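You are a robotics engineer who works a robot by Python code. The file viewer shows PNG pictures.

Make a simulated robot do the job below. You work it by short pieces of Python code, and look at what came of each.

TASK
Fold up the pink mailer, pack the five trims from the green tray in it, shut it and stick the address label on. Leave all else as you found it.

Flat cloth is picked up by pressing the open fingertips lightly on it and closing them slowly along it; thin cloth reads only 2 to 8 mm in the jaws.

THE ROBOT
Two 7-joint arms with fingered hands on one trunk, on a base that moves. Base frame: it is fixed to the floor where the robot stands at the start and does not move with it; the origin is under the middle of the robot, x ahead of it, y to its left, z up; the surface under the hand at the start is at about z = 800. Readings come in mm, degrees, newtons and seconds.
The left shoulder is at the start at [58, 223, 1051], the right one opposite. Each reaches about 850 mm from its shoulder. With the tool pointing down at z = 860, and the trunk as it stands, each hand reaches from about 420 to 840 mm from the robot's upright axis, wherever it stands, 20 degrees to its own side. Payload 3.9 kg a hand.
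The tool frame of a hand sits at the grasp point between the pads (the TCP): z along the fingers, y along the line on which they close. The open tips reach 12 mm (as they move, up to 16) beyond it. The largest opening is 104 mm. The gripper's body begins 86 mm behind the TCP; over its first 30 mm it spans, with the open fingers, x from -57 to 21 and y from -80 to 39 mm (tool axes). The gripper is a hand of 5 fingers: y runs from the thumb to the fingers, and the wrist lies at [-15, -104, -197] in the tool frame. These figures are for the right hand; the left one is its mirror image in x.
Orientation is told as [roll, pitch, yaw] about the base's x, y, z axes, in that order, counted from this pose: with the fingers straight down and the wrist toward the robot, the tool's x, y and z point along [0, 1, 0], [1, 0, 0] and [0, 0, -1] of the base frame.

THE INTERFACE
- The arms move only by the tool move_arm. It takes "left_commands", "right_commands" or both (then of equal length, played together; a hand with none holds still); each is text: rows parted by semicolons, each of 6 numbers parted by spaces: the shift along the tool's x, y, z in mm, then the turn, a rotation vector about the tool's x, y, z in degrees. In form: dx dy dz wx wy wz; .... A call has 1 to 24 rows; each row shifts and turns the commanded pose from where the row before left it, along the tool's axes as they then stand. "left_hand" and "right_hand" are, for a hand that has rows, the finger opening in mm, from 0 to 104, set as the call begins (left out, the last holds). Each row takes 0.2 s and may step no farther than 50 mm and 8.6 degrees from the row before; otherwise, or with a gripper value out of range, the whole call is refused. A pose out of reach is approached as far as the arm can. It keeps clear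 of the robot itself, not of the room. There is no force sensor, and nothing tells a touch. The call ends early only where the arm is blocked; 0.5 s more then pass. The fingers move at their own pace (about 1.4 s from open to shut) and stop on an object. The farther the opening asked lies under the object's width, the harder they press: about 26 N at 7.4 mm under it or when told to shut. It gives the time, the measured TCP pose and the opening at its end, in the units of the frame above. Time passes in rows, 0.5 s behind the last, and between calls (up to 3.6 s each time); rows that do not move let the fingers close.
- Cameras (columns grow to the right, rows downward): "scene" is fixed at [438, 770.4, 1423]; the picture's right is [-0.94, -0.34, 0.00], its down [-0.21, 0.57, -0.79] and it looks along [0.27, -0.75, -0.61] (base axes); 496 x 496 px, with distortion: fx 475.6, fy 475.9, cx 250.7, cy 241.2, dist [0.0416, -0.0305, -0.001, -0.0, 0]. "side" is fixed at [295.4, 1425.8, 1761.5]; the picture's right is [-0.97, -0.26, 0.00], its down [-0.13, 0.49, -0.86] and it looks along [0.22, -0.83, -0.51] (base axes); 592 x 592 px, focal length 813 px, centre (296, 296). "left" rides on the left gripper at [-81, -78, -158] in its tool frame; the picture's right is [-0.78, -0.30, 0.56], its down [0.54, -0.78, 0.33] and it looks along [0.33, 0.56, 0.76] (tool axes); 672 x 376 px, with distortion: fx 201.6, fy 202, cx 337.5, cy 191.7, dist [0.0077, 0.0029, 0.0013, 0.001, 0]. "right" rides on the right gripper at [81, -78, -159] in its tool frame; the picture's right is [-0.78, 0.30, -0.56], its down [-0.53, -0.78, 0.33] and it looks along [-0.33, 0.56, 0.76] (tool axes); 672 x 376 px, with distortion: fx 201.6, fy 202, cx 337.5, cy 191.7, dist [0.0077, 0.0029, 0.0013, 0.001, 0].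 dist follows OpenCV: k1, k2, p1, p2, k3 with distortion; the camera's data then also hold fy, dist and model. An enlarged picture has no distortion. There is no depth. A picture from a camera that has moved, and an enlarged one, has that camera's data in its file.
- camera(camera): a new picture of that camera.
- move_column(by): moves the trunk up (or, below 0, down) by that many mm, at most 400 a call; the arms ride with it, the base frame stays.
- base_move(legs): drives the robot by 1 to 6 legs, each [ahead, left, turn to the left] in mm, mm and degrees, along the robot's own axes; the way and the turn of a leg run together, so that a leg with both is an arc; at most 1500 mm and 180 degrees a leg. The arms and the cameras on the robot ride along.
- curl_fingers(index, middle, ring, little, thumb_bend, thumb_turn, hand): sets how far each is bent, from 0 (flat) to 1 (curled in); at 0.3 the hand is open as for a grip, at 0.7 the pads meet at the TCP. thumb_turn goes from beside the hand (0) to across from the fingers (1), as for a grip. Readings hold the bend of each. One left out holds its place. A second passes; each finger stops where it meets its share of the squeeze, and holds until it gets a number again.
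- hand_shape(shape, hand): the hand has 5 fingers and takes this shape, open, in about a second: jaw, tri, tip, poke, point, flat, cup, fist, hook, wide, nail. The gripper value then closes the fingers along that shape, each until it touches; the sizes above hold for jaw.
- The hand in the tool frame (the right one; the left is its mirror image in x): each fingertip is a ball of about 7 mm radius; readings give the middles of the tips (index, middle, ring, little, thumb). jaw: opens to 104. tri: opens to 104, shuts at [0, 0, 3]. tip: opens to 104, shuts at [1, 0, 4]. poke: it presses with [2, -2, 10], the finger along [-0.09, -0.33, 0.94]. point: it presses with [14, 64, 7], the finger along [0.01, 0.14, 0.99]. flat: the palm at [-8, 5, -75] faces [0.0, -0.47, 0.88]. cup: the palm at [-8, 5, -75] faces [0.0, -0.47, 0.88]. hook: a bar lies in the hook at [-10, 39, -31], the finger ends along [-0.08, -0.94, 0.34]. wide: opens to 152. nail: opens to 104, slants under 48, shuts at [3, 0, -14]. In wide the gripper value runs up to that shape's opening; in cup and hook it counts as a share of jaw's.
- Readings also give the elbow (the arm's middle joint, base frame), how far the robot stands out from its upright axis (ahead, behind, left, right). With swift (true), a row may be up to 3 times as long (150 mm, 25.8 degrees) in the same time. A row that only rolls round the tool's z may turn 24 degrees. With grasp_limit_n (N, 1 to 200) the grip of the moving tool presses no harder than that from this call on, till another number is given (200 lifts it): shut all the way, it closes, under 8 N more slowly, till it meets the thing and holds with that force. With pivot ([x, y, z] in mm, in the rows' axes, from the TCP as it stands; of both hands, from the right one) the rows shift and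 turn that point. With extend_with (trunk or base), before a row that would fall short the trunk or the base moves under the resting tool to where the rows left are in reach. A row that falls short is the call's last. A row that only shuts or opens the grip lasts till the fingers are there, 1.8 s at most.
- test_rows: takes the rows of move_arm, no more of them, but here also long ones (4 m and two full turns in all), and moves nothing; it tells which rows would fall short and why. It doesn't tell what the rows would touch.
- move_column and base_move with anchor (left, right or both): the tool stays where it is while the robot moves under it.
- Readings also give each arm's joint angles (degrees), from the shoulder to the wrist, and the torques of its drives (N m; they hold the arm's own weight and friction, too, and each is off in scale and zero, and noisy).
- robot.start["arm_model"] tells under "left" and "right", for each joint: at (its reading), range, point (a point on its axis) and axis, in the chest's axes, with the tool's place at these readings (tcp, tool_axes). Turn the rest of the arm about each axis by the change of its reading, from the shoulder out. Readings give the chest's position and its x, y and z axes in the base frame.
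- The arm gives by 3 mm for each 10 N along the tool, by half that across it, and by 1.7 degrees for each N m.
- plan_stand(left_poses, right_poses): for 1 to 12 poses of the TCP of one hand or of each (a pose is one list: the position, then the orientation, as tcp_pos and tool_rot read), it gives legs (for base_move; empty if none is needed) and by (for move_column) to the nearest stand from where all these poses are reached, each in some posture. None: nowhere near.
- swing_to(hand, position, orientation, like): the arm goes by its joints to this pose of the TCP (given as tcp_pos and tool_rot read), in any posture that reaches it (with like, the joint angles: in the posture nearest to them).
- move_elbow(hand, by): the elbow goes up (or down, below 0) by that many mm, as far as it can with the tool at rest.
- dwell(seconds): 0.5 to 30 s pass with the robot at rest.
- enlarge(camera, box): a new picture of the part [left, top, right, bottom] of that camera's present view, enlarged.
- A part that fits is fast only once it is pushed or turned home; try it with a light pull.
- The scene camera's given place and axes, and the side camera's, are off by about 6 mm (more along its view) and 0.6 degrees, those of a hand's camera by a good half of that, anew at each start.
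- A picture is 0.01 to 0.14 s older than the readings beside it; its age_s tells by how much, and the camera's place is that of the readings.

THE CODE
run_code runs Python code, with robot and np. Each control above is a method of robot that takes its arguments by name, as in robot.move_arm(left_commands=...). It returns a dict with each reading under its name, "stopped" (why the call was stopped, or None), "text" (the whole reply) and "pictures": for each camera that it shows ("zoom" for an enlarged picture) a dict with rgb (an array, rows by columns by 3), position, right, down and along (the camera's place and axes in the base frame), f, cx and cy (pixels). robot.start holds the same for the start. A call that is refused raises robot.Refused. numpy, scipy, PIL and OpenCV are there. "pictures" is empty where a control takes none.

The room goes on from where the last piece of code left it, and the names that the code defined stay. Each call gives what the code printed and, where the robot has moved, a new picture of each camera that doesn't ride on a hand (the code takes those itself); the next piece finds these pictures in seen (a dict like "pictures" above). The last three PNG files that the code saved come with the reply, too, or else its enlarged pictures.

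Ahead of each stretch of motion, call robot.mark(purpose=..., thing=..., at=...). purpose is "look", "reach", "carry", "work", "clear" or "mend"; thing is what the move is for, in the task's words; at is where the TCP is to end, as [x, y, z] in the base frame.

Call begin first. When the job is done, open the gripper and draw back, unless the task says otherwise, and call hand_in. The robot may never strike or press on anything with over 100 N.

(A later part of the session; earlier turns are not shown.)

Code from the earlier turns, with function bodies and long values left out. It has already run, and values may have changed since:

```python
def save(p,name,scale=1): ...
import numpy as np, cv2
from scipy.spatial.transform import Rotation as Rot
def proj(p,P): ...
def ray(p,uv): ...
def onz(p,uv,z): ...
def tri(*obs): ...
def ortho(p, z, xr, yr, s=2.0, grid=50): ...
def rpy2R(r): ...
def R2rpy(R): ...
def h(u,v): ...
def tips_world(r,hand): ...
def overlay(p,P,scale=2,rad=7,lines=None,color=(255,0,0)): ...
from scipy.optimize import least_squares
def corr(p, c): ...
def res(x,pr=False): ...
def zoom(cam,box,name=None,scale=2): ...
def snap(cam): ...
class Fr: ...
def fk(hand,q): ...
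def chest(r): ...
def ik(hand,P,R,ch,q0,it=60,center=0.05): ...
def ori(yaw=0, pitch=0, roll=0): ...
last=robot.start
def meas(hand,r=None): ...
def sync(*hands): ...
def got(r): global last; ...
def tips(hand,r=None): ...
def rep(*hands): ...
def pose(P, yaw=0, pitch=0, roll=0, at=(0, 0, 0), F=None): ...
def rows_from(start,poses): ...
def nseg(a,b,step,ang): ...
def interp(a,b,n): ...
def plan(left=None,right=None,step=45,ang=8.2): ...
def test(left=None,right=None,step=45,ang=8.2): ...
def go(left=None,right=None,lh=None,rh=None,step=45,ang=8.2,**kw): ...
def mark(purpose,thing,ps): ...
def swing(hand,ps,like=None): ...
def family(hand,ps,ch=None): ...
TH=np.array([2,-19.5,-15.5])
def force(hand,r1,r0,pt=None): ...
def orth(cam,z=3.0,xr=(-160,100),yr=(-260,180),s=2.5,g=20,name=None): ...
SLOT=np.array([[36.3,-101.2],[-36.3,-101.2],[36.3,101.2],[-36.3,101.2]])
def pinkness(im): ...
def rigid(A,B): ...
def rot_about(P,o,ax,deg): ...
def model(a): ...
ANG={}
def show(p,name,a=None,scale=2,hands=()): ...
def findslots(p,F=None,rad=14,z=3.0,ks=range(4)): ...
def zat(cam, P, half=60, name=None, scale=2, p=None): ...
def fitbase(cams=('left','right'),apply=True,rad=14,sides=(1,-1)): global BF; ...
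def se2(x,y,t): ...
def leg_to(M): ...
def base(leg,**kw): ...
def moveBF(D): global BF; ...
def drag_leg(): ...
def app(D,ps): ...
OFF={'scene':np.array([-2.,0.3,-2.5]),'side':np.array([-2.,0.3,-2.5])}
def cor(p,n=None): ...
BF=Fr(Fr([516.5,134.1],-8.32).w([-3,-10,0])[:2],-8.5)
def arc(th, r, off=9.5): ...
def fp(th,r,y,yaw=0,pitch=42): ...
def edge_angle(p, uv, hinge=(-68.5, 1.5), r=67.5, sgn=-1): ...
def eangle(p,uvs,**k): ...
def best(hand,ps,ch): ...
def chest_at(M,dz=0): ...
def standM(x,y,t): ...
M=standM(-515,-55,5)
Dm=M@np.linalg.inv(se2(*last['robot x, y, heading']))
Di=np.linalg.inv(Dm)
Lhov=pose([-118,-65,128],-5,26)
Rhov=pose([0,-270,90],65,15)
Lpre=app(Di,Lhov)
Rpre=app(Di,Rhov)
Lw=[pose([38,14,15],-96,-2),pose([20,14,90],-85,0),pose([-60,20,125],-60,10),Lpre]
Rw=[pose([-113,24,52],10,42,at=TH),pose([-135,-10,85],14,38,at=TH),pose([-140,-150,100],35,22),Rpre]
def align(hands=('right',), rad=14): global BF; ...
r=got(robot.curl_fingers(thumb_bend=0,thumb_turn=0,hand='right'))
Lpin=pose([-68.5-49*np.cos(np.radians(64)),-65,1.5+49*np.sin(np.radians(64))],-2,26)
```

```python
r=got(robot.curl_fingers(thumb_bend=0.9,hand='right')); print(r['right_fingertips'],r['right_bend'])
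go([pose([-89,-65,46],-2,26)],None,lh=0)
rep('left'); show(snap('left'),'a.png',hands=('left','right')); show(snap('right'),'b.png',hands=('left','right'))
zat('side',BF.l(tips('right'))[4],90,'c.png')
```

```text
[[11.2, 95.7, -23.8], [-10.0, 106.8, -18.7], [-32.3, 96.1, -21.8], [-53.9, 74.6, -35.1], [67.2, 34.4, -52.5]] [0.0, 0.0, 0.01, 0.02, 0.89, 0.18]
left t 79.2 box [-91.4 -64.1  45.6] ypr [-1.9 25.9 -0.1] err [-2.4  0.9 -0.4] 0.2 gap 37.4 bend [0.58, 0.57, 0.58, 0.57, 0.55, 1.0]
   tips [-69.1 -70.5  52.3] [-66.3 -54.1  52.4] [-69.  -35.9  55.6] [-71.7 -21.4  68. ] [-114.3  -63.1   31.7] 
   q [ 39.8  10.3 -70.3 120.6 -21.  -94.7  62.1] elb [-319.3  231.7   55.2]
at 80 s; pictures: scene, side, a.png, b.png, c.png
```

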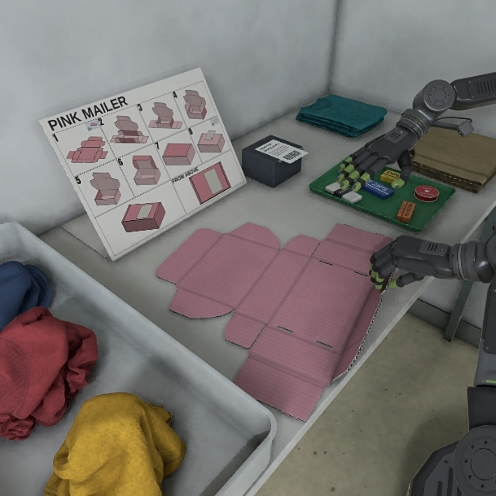

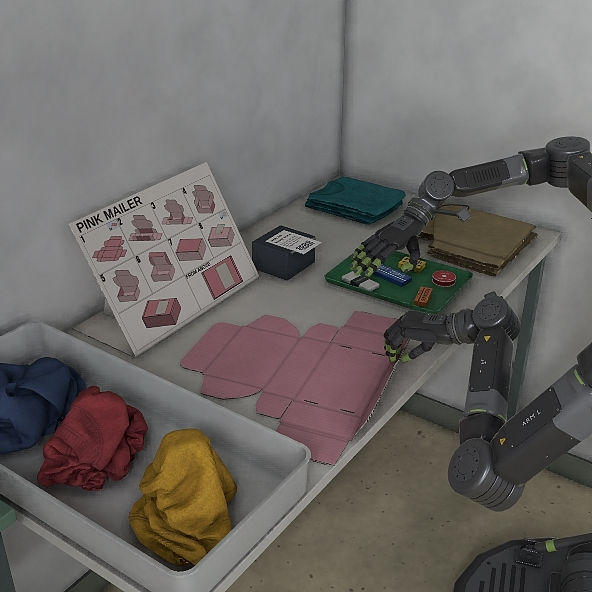

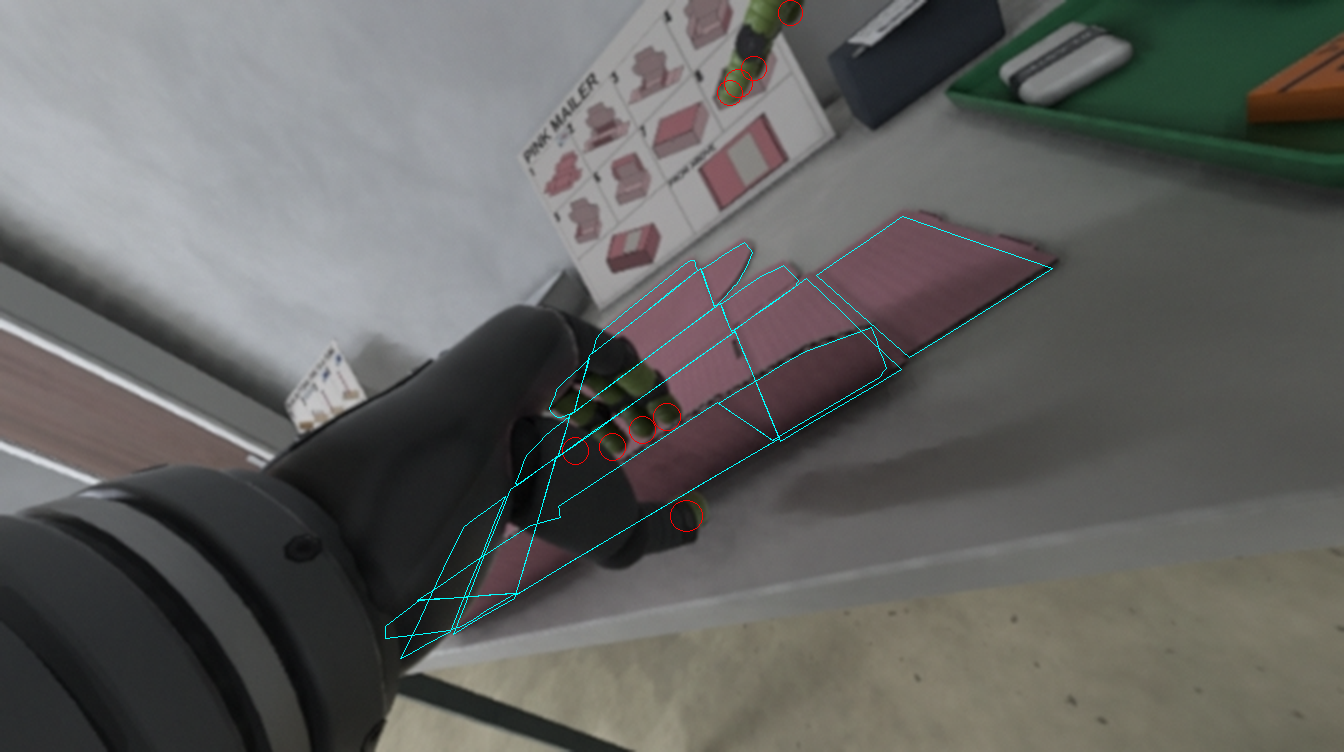

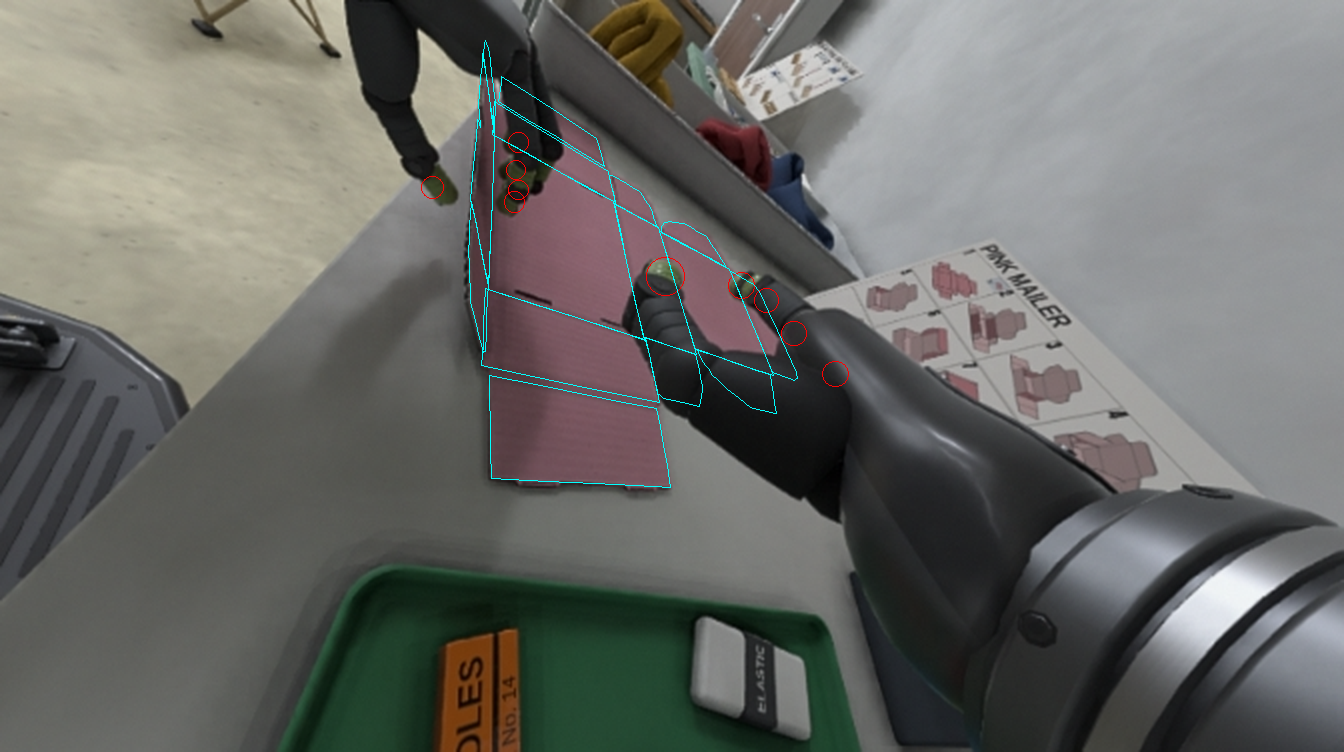

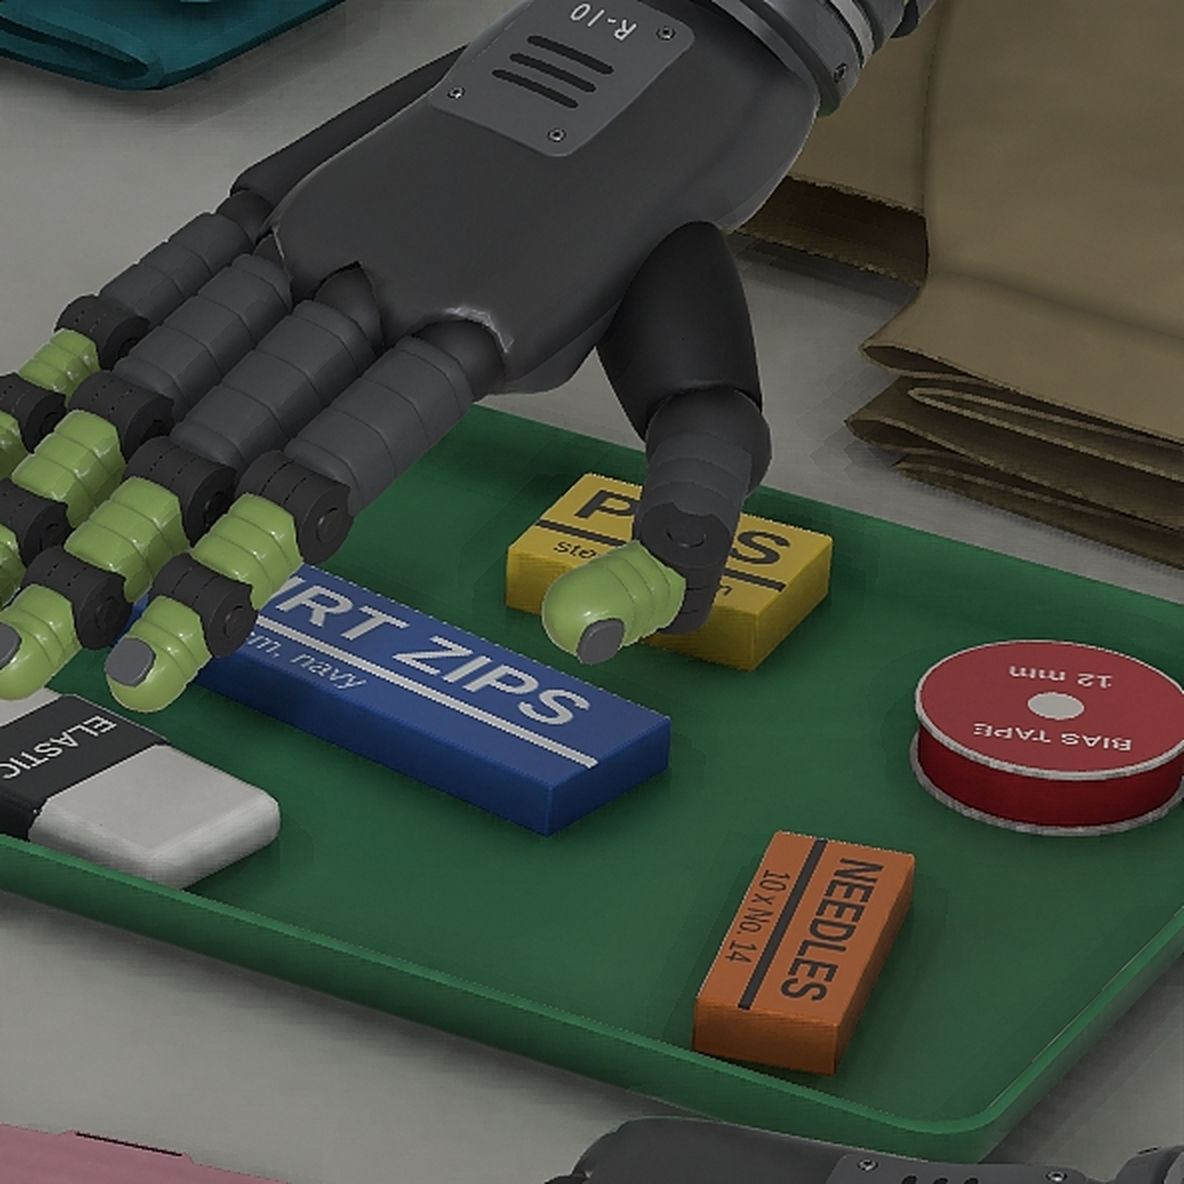

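```python
r=got(robot.curl_fingers(thumb_bend=0,thumb_turn=0,hand='right')); print(r['right_fingertips'],r['left_fingertips'],r['left_finger_gap'])
IX=np.array([11.2,95.7,-23.8])
G=Fr(BF.w([-8,0,0])[:2],BF.th-10)
def rot_pose(ps,o,ax,deg):
    R=Rot.from_rotvec(np.array(ax,float)/np.linalg.norm(ax)*np.radians(deg)).as_matrix(); return (o+R@(ps[0]-o),R@ps[1])
LpG=pose([-89,-65,46],-2,26,F=G)
o=G.w([63,248,0]); ax=G.w([332,92,0])-o
Lup=rot_pose(LpG,o,ax,-8.5); print(G.l(Lup[0]))
Rin=[pose([112,-205,30],85,16,at=IX,F=G),pose([116,-185,10],88,16,at=IX,F=G),pose([116,-112,10],88,16,at=IX,F=G)]
test([Lup],Rin)
for ps in Rin[1:]:
    print([np.round(G.l(ps[0]+ps[1]@np.array(v))) for v in [(108,-44,-89),(81,-78,-159),(-15,-70,-150),(-15,-104,-197),(-54,75,-35)]])
    print(best('right',ps,chest(last))[1:4])
```

```text
[[11.2, 95.7, -23.8], [-10.0, 106.8, -18.7], [-32.3, 96.1, -21.8], [-53.9, 74.6, -35.1], [108.3, -43.8, -87.4]] [[-5.5, 2.6, 4.7], [10.9, 3.5, 2.1], [27.2, 1.3, 1.3], [42.0, 2.4, -11.9], [0.3, -8.1, 2.0]] 0.0
[-83.7 -55.8  96.8]
every row is in reach
left fingertips at the last pose, as now bent (base frame): [[422.0, 92.0, 894.0], [427.0, 108.0, 894.0], [431.0, 123.0, 892.0], [432.0, 141.0, 902.0], [413.0, 101.0, 891.0]]
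right fingertips at the last pose, as now bent (base frame): [[595.0, -15.0, 810.0], [618.0, -12.0, 808.0], [636.0, -29.0, 808.0], [648.0, -59.0, 814.0], [452.0, -126.0, 832.0]]
[array([  14., -334.,   34.]), array([  39., -387.,   92.]), array([ 135., -380.,   86.]), array([ 134., -425.,  121.]), array([ 180., -210.,   15.])]
(array([ 56.,  42., -48.,  53., 113., -71., -84.]), np.float64(0.0), 44)
[array([  14., -261.,   34.]), array([  39., -314.,   92.]), array([ 135., -307.,   86.]), array([ 134., -352.,  121.]), array([ 180., -137.,   15.])]
(array([ 58.,  36., -51.,  55., 110., -65., -78.]), np.float64(0.0), 50)
at 82 s; pictures: scene, side
```

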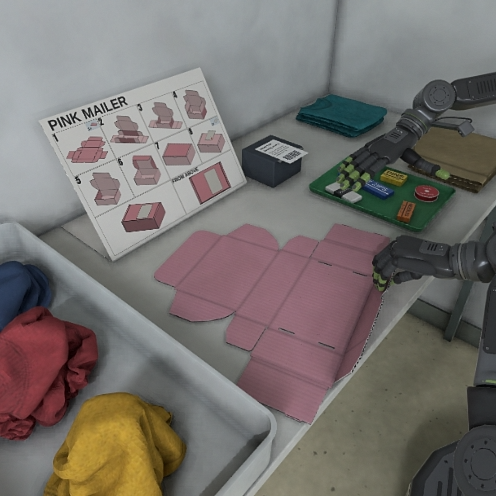

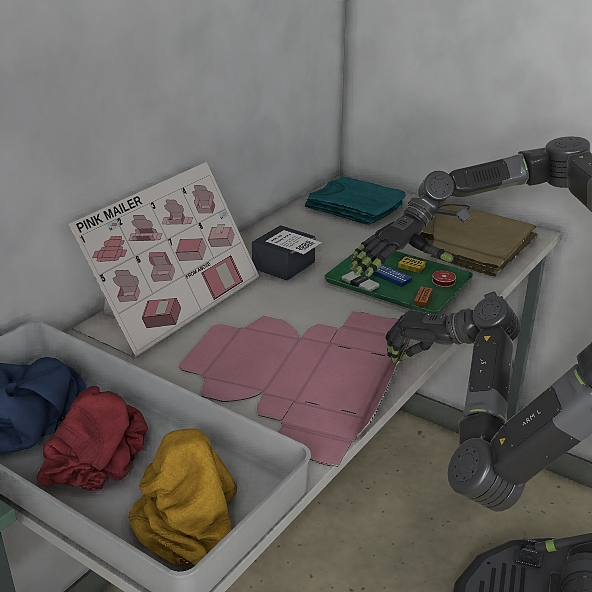

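```python
rep('left')
zat('scene',[-88,-60,46],40,'a.png'); zat('right',[-88,-60,46],40,'b.png'); zat('left',[-88,-65,46],30,'c.png')
```

```text
left t 81.8 box [-90.9 -64.3  45.7] ypr [-2.  26.1 -0.1] err [-1.9  0.7 -0.3] 0.1 gap 0.0 bend [0.7, 0.71, 0.71, 0.72, 0.68, 1.0]
   tips [-86.7 -69.9  42.6] [-86.5 -53.5  45.3] [-88.2 -37.1  45.1] [-92.5 -22.2  57.4] [-97.3 -63.8  40.3] 
   q [ 39.8  10.3 -70.3 120.6 -20.9 -94.6  62. ] elb [-319.3  231.7   55.2]
at 82 s; pictures: a.png, b.png, c.png
```

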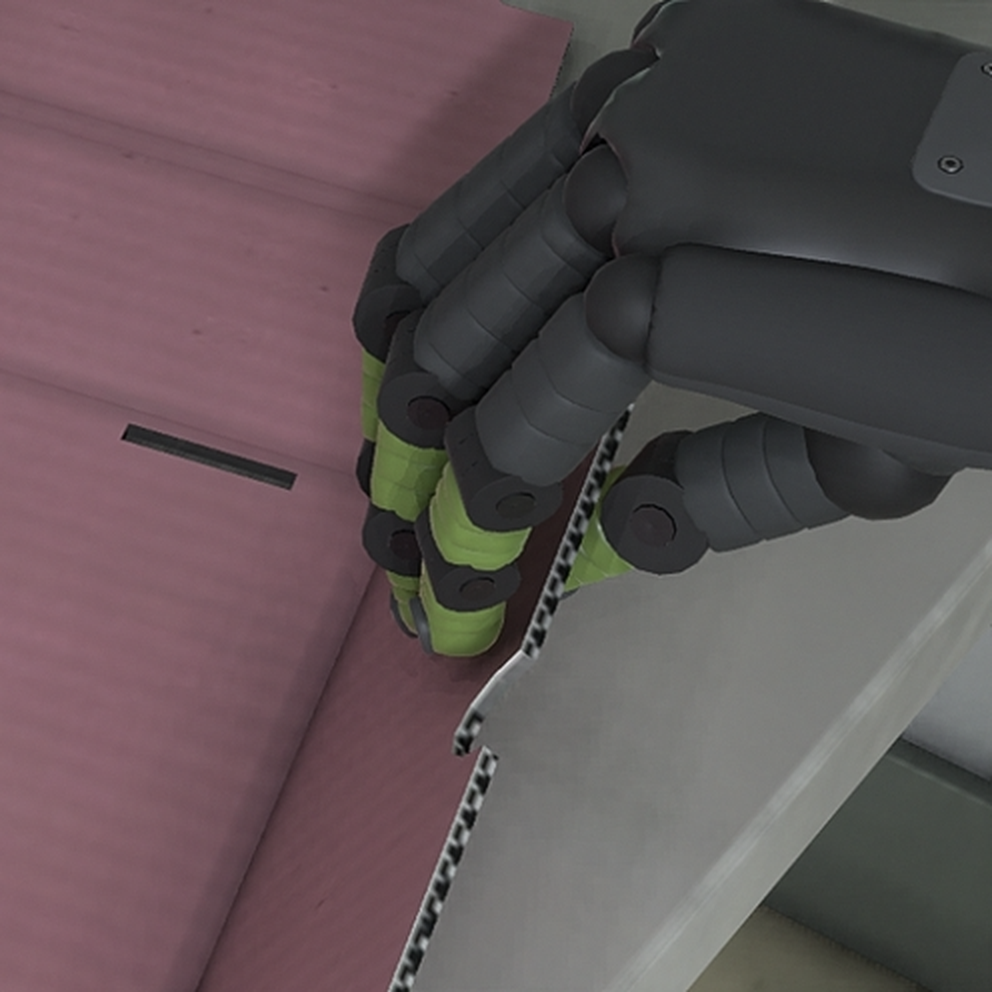

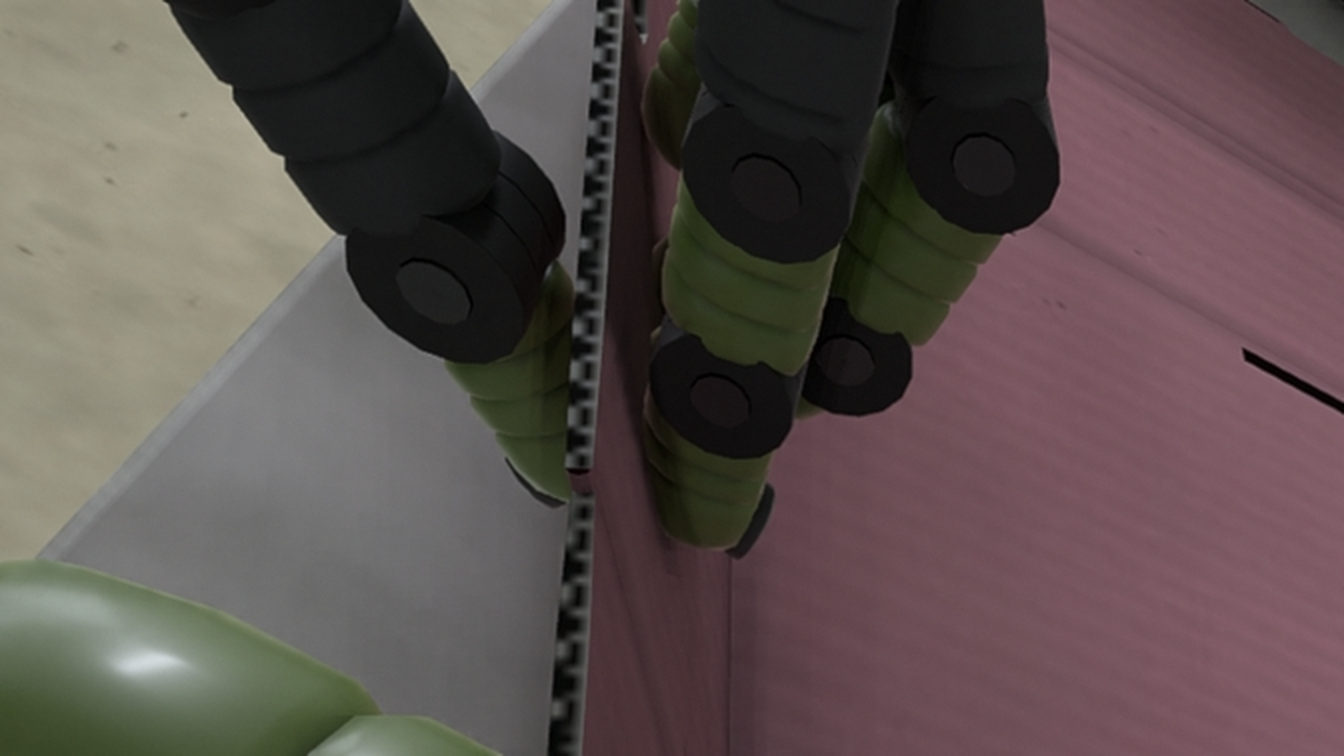

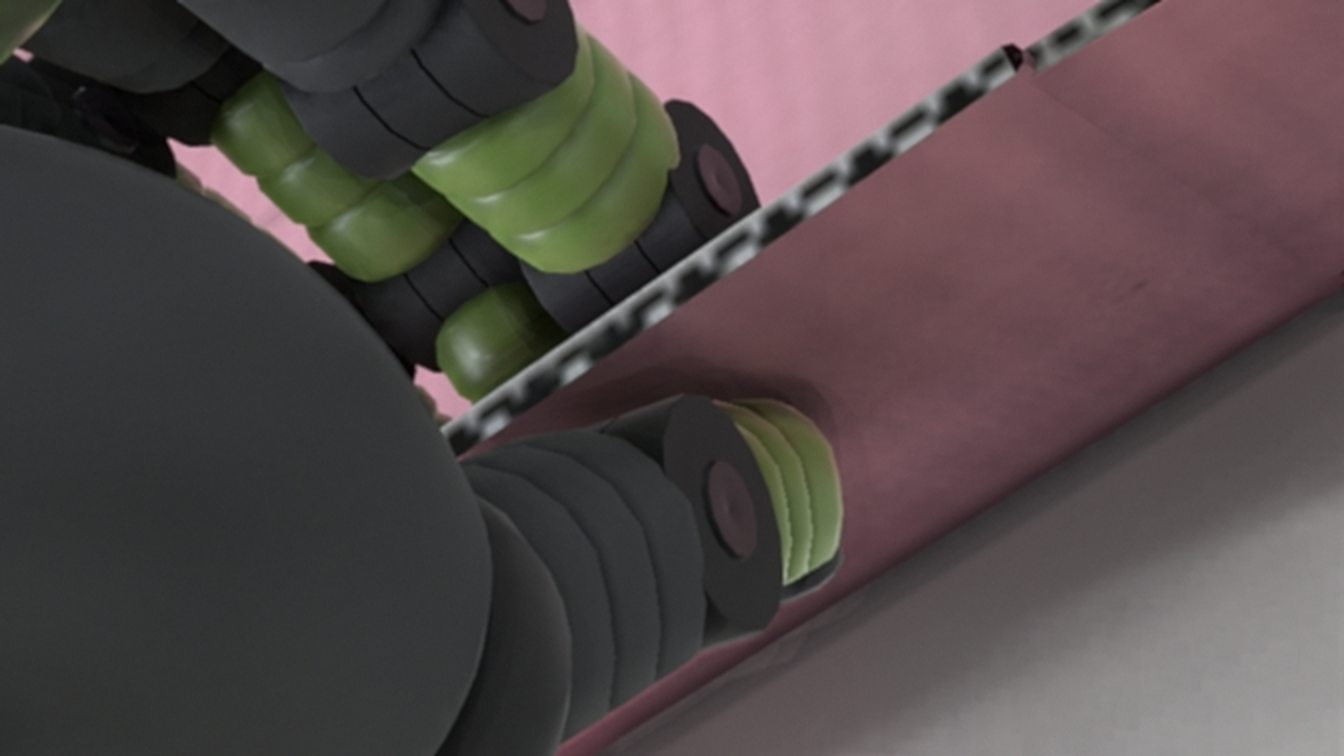

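```python
mark('work','pink mailer back wall',Lup)
Lmid=rot_pose(pose([-89,-65,46],-2,26,F=Fr(BF.w([-4,0,0])[:2],BF.th-5)),o,ax,-2)
go([Lmid,rot_pose(LpG,o,ax,-4),Lup],[pose([60,-215,100],72,15,at=IX,F=G),pose([105,-212,55],82,16,at=IX,F=G),pose([116,-196,20],88,16,at=IX,F=G)],step=[25,25,16],ang=3.5)
BF=G; rep()
show(snap('left'),'a.png'); show(snap('right'),'b.png'); zat('scene',[100,-130,20],110,'c.png')
```

```text
left t 84.2 box [-84.9 -55.3  97.9] ypr [ 1.1 22.  -8. ] err [-1.3  0.5  1.1] 0.3 gap 0.0 bend [0.69, 0.71, 0.72, 0.72, 0.68, 1.0]
   tips [-80.3 -61.9  96.6] [-80.5 -44.7  95.9] [-84.3 -27.5  94.5] [-85.8 -12.1 104.3] [-92.3 -57.6  93.5] 
   q [ 43.2  18.4 -59.2 132.    1.  -90.8  57.4] elb [-345.6  225.    72.2]
right t 84.2 box [ 124.5 -281.4  -26.9] ypr [87.9 16.2  0.1] err [0.3 0.3 2.4] 0.2 gap 168.8 bend [0.0, 0.0, 0.01, 0.02, 0.0, 0.03]
   tips [ 115.4 -195.7   23.2] [ 138.1 -184.5   20.8] [ 160.  -196.5   20.8] [ 180.7 -221.6   27.5] [  15.4 -347.8   46.7] 
   q [ 73.1  49.2 -85.8  55.1 142.6 -61.1 -92.1] elb [-142.2 -519.4  235.4]
at 84 s; pictures: scene, side, a.png, b.png, c.png
```

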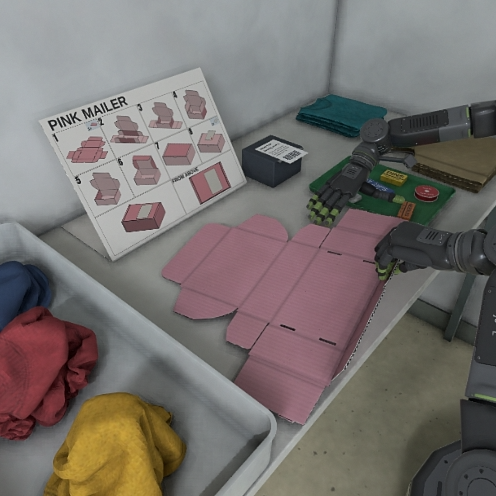

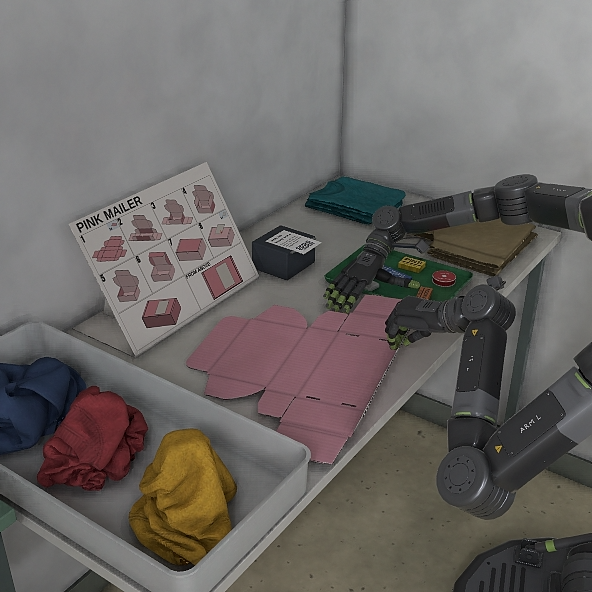

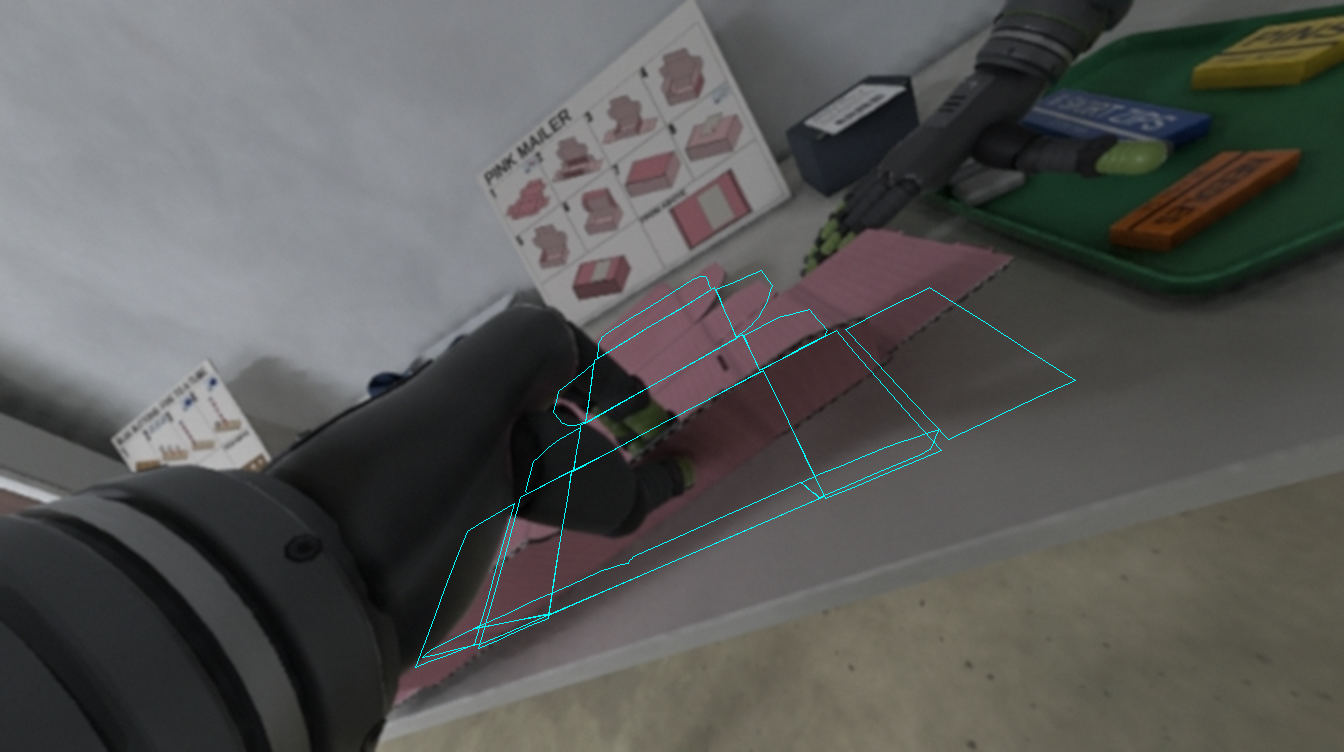

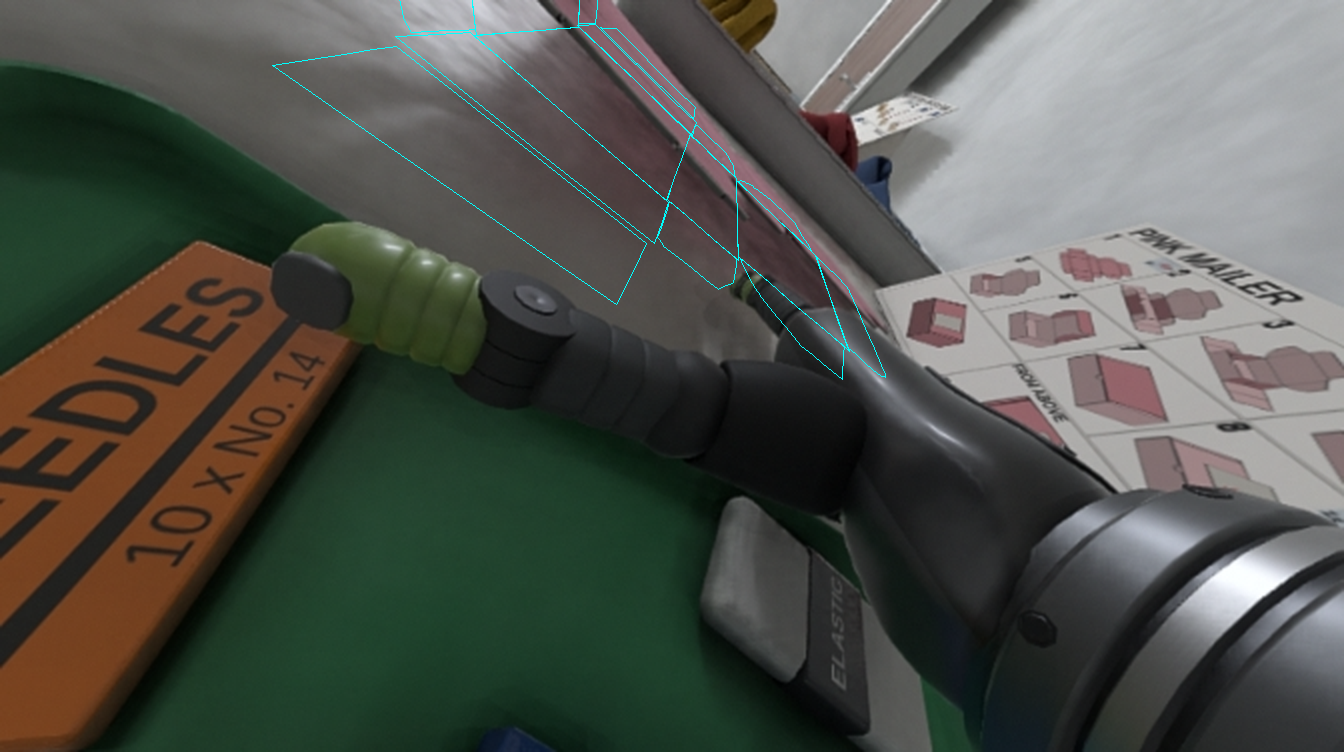

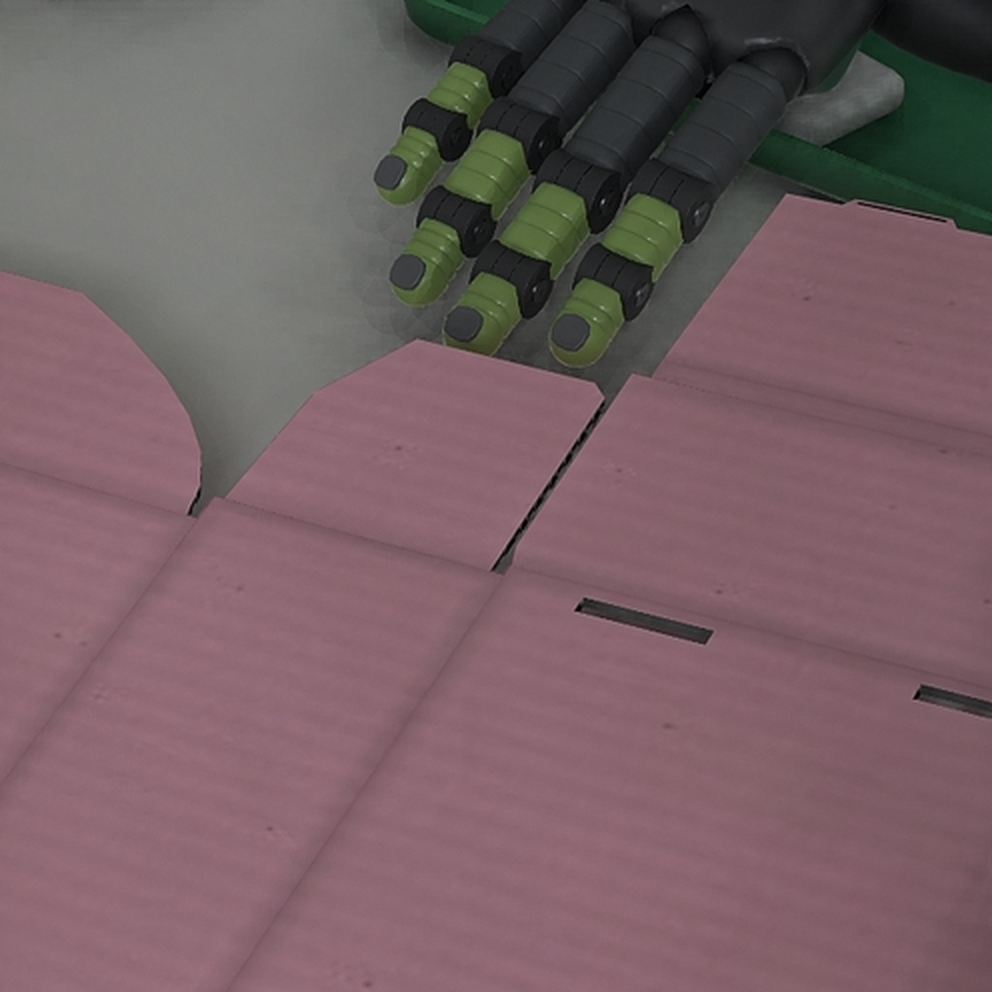

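```python
P1=zat('scene',[60,0,20],300,'a.png'); P2=zat('side',[60,0,20],300,'b.png')
for k,X in model({}).items(): print(k,[tuple(int(round(v)) for v in x[:2]) for x in X[:-1]])
```

```text
base [(-68, -107), (-68, 107), (68, 107), (68, -107)]
F [(-68, -104), (-136, -104), (-136, -10), (-126, 0), (-136, 10), (-136, 104), (-68, 104)]
B [(68, -104), (136, -104), (136, 104), (68, 104)]
lid [(136, -97), (270, -97), (270, 97), (136, 97)]
T [(270, -92), (318, -92), (328, -86), (332, -76), (332, 76), (328, 86), (318, 92), (270, 92)]
eFL [(-71, 104), (-71, 165), (-76, 170), (-118, 170), (-132, 144), (-134, 104)]
eBL [(71, 104), (71, 165), (76, 170), (118, 170), (132, 144), (134, 104)]
dL [(139, 97), (143, 112), (152, 126), (166, 138), (197, 156), (242, 156), (263, 97)]
oL [(-70, 107), (-70, 175), (70, 175), (70, 107)]
iL [(-66, 182), (-63, 248), (63, 248), (66, 182)]
eFR [(-71, -104), (-71, -165), (-76, -170), (-118, -170), (-132, -144), (-134, -104)]
eBR [(71, -104), (71, -165), (76, -170), (118, -170), (132, -144), (134, -104)]
dR [(139, -97), (143, -112), (152, -126), (166, -138), (197, -156), (242, -156), (263, -97)]
oR [(-70, -107), (-70, -175), (70, -175), (70, -107)]
iR [(-66, -182), (-63, -248), (63, -248), (66, -182)]
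at 84 s; pictures: a.png, b.png
```

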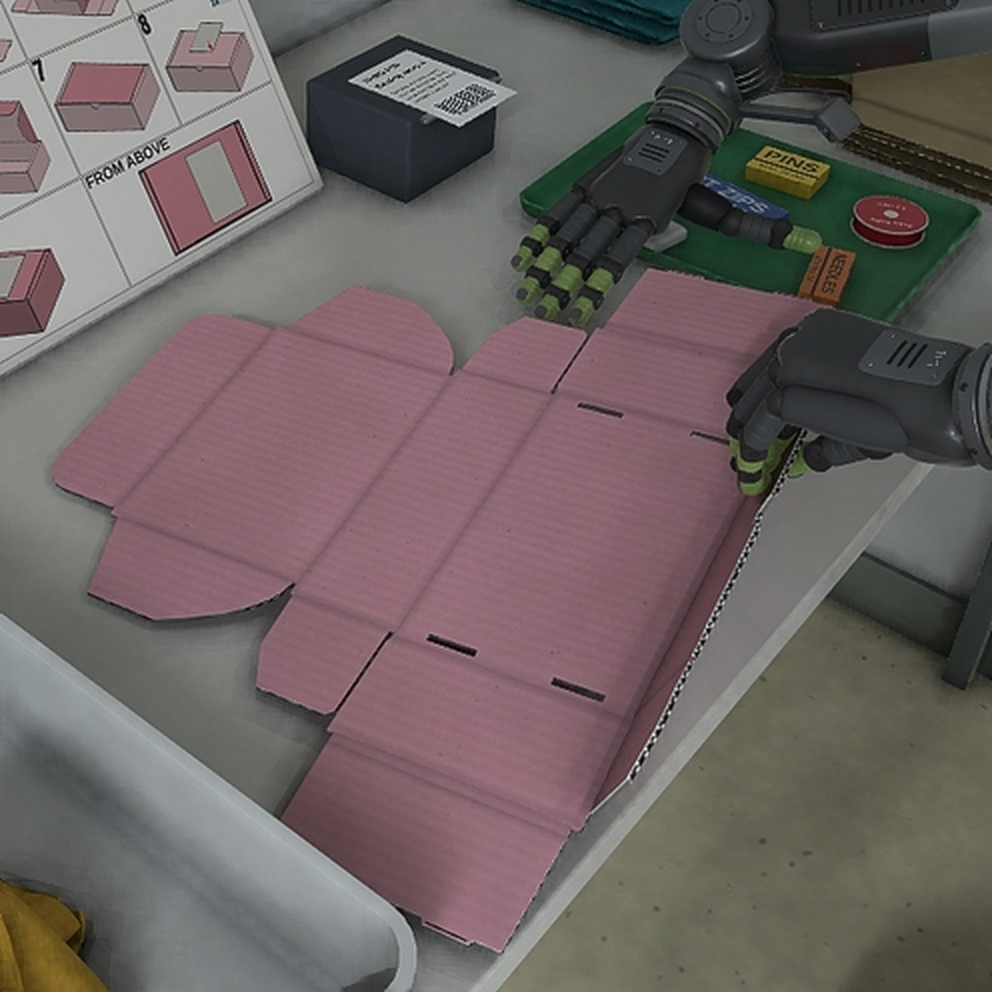

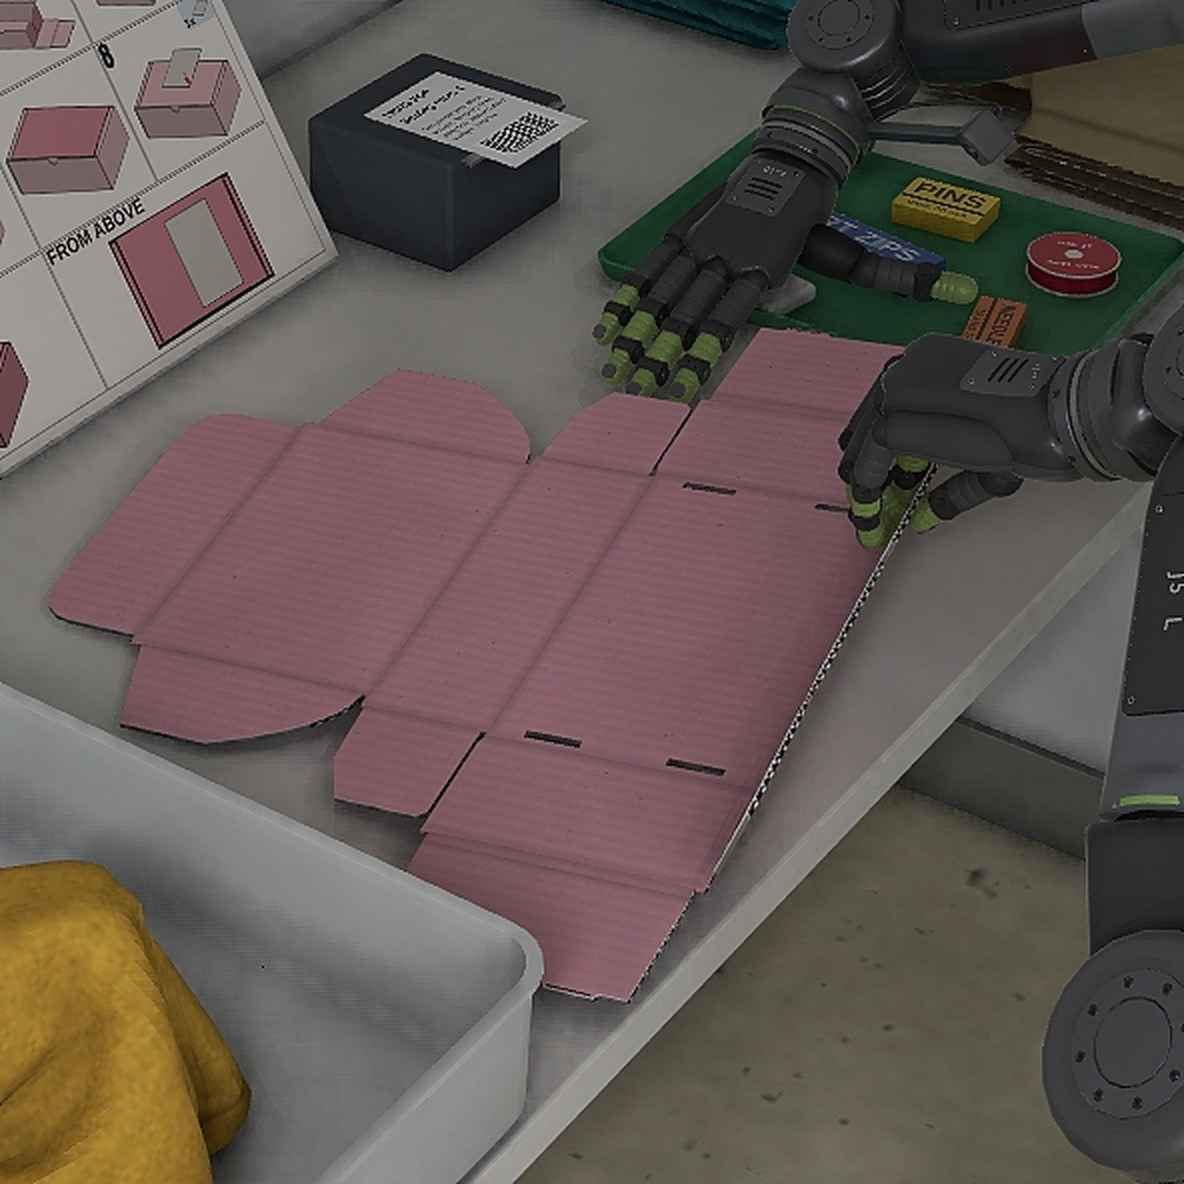

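```python
TILT=np.zeros(6)
def placed(a,t):
    R=Rot.from_euler('xyz',t[3:],degrees=True).as_matrix()
    m=model(a); m['slot']=np.array([[x,y,1.5] for x,y in SLOT])
    return {k:X@R.T+t[:3] for k,X in m.items()}
def clickfit(obs,angs=(),tilt=(0,1,5),prior=None,t0=None):
    t0=np.zeros(6) if t0 is None else np.array(t0,float); tilt=list(tilt)
    def un(x):
        t=t0.copy(); t[tilt]=x[:len(tilt)]; a=dict(ANG); a.update(zip(angs,x[len(tilt):])); return a,t
    def f(x):
        a,t=un(x); m=placed(a,t); r=[]
        for p,u,v,k,i in obs:
            X=BF.w(m[k][i]); r+=list((proj(p,X)[0]-h(u,v))*((X-p['position'])@p['along'])/p['f'])
        r+=[(a[k]-ANG.get(k,0))/(prior or 60) for k in angs]
        return np.array(r)
    s=least_squares(f,np.r_[t0[tilt],[ANG.get(k,0) for k in angs]].astype(float),loss='soft_l1',f_scale=2)
    a,t=un(s.x); print('pose',t,{k:round(float(a[k]),1) for k in angs},'resid',np.hypot(*s.fun[:2*len(obs)].reshape(-1,2).T))
    return a,t
obs=[(P1,600,410,'slot',0),(P1,452,645,'slot',2),(P1,578,689,'slot',3),(P1,525,317,'eBR',3),(P1,646,268,'iR',2),(P1,354,286,'dR',5),(P1,87,592,'dL',5),(P1,501,949,'iL',1),(P1,257,685,'eBL',3),(P1,111,514,'lid',2),
(P2,709,489,'slot',0),(P2,552,739,'slot',2),(P2,696,766,'slot',3),(P2,614,391,'eBR',3),(P2,759,328,'iR',2),(P2,399,369,'dR',5),(P2,121,723,'dL',5),(P2,628,1000,'iL',1),(P2,334,797,'eBL',3),(P2,132,640,'lid',2),(P1,632,780,'eFL',3)]
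a,t=clickfit(obs,('F','B','oR','oL','lid'),range(6))
m=placed(a,t)
for k in('eBR','iR','dR','B'): print(k,*np.round(m[k][:-1]))
```

```text
pose [-6.5 10.8 34.7 -6.   5.8  6.7] {'F': 60.4, 'B': 2.4, 'oR': 0.3, 'oL': 0.3, 'lid': -0.7} resid [0.2 0.6 0.4 1.  0.7 1.1 0.8 0.7 0.9 1.9 0.8 0.6 0.4 0.9 0.3 0.6 1.2 0.5 0.3 0.2 0.2]
eBR [ 77. -83.  40.] [  85. -144.   46.] [  90. -147.   46.] [ 132. -142.   44.] [ 142. -116.   40.] [140. -76.  36.]
iR [ -49. -176.   62.] [ -37. -241.   69.] [  87. -227.   56.] [  82. -160.   49.]
dR [143. -68.  35.] [149. -83.  36.] [160. -95.  37.] [ 175. -105.   37.] [ 208. -120.   37.] [ 253. -114.   34.] [266. -53.  26.]
B [ 74. -84.  40.] [142. -75.  36.] [115. 130.  14.] [ 48. 122.  18.]
at 84 s; pictures: none, as the robot has not moved
```

```python
G2=Fr(G.w([-9.5,5.5,0])[:2],G.th+6.5); BF=G2
Rin=[pose([114,-170,10],88,16,at=IX),pose([114,-112,9],88,16,at=IX)]
def bp(th,r,y,yaw=90,pitch=18,off=9.0):
    t=np.radians(th); return pose([68.5+r*np.cos(t)+off*np.sin(t),y,1.5+r*np.sin(t)-off*np.cos(t)],yaw,pitch,at=IX)
test(right=Rin+[bp(40,56,-92,88,18),bp(65,56,-88,92,20),bp(90,56,-86,95,22),bp(130,56,-86,92,18),bp(165,56,-86,90,14)])
for ps in Rin: print(best('right',ps,chest(last))[1:4])
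```

```text
every row is in reach
right fingertips at the last pose, as now bent (base frame): [[510.0, 48.0, 824.0], [533.0, 54.0, 822.0], [553.0, 40.0, 822.0], [570.0, 12.0, 830.0], [387.0, -86.0, 853.0]]
(array([ 63.,  32., -49.,  38., 111., -78., -92.]), np.float64(0.0), 36)
(array([ 63.,  29., -51.,  42., 109., -73., -86.]), np.float64(0.0), 40)
at 84 s; pictures: scene, side
```

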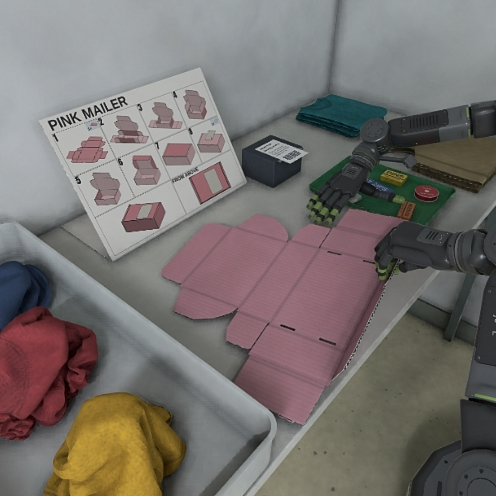

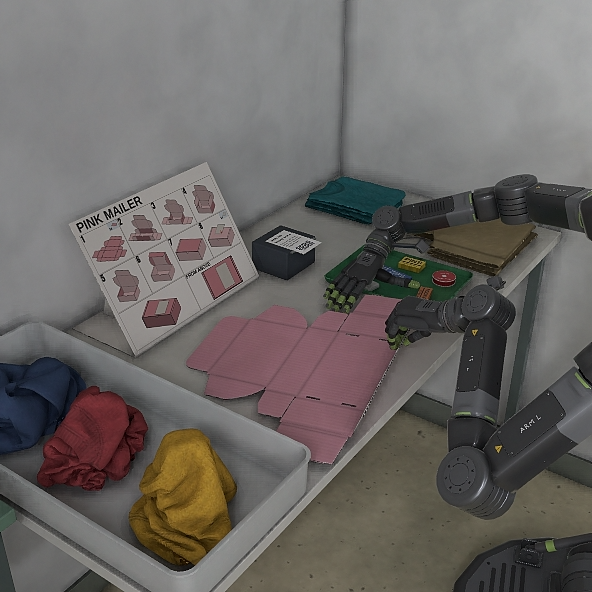

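```python
mark('reach','pink mailer back wall',pose([114,-112,11],88,16,at=IX))
go(None,[pose([114,-170,12.5],88,16,at=IX),pose([114,-112,11],88,16,at=IX)],step=[20,18])
Ldown=rot_pose(LpG,o,ax,-2.5)
go([Ldown],None,step=12,ang=2)
def grip(lh=None,rh=None,**kw):
    a=dict(kw)
    if lh is not None: a.update(left_commands='0 0 0 0 0 0',left_hand=lh)
    if rh is not None: a.update(right_commands='0 0 0 0 0 0',right_hand=rh)
    return got(robot.move_arm(**a))
grip(lh=45)
rep(); P1=zat('scene',[60,-60,20],220,'a.png'); P2=zat('side',[60,-60,20],220,'b.png'); save(snap('right'),'c.png',2)
```

```text
left t 89.0 box [-87.8 -58.5  61.3] ypr [-7.4 24.9 -2.4] err [-2.2  0.6  0.2] 0.1 gap 44.3 bend [0.53, 0.53, 0.53, 0.52, 0.54, 1.0]
   tips [-61.1 -68.7  70.5] [-58.5 -50.9  69.6] [-56.5 -34.1  72.9] [-58.  -18.2  84.4] [-113.6  -55.7   45.4] 
   q [ 39.8  18.6 -66.3 129.6 -10.1 -87.7  57.5] elb [-325.8  251.6   62.1]
right t 89.0 box [ 122.9 -197.7  -37.8] ypr [87.8 15.9  0.1] err [0.7 0.  0.5] 0.2 gap 168.8 bend [0.0, 0.0, 0.01, 0.02, 0.0, 0.03]
   tips [ 113.9 -111.8   11.9] [ 136.7 -100.6    9.4] [ 158.5 -112.6    9.4] [ 179.2 -137.7   16.3] [  13.7 -263.6   36.2] 
   q [ 72.8  33.2 -81.1  43.8 135.5 -64.  -90.6] elb [-148.7 -424.3  211.8]
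at 89 s; pictures: scene, side, a.png, b.png, c.png
```

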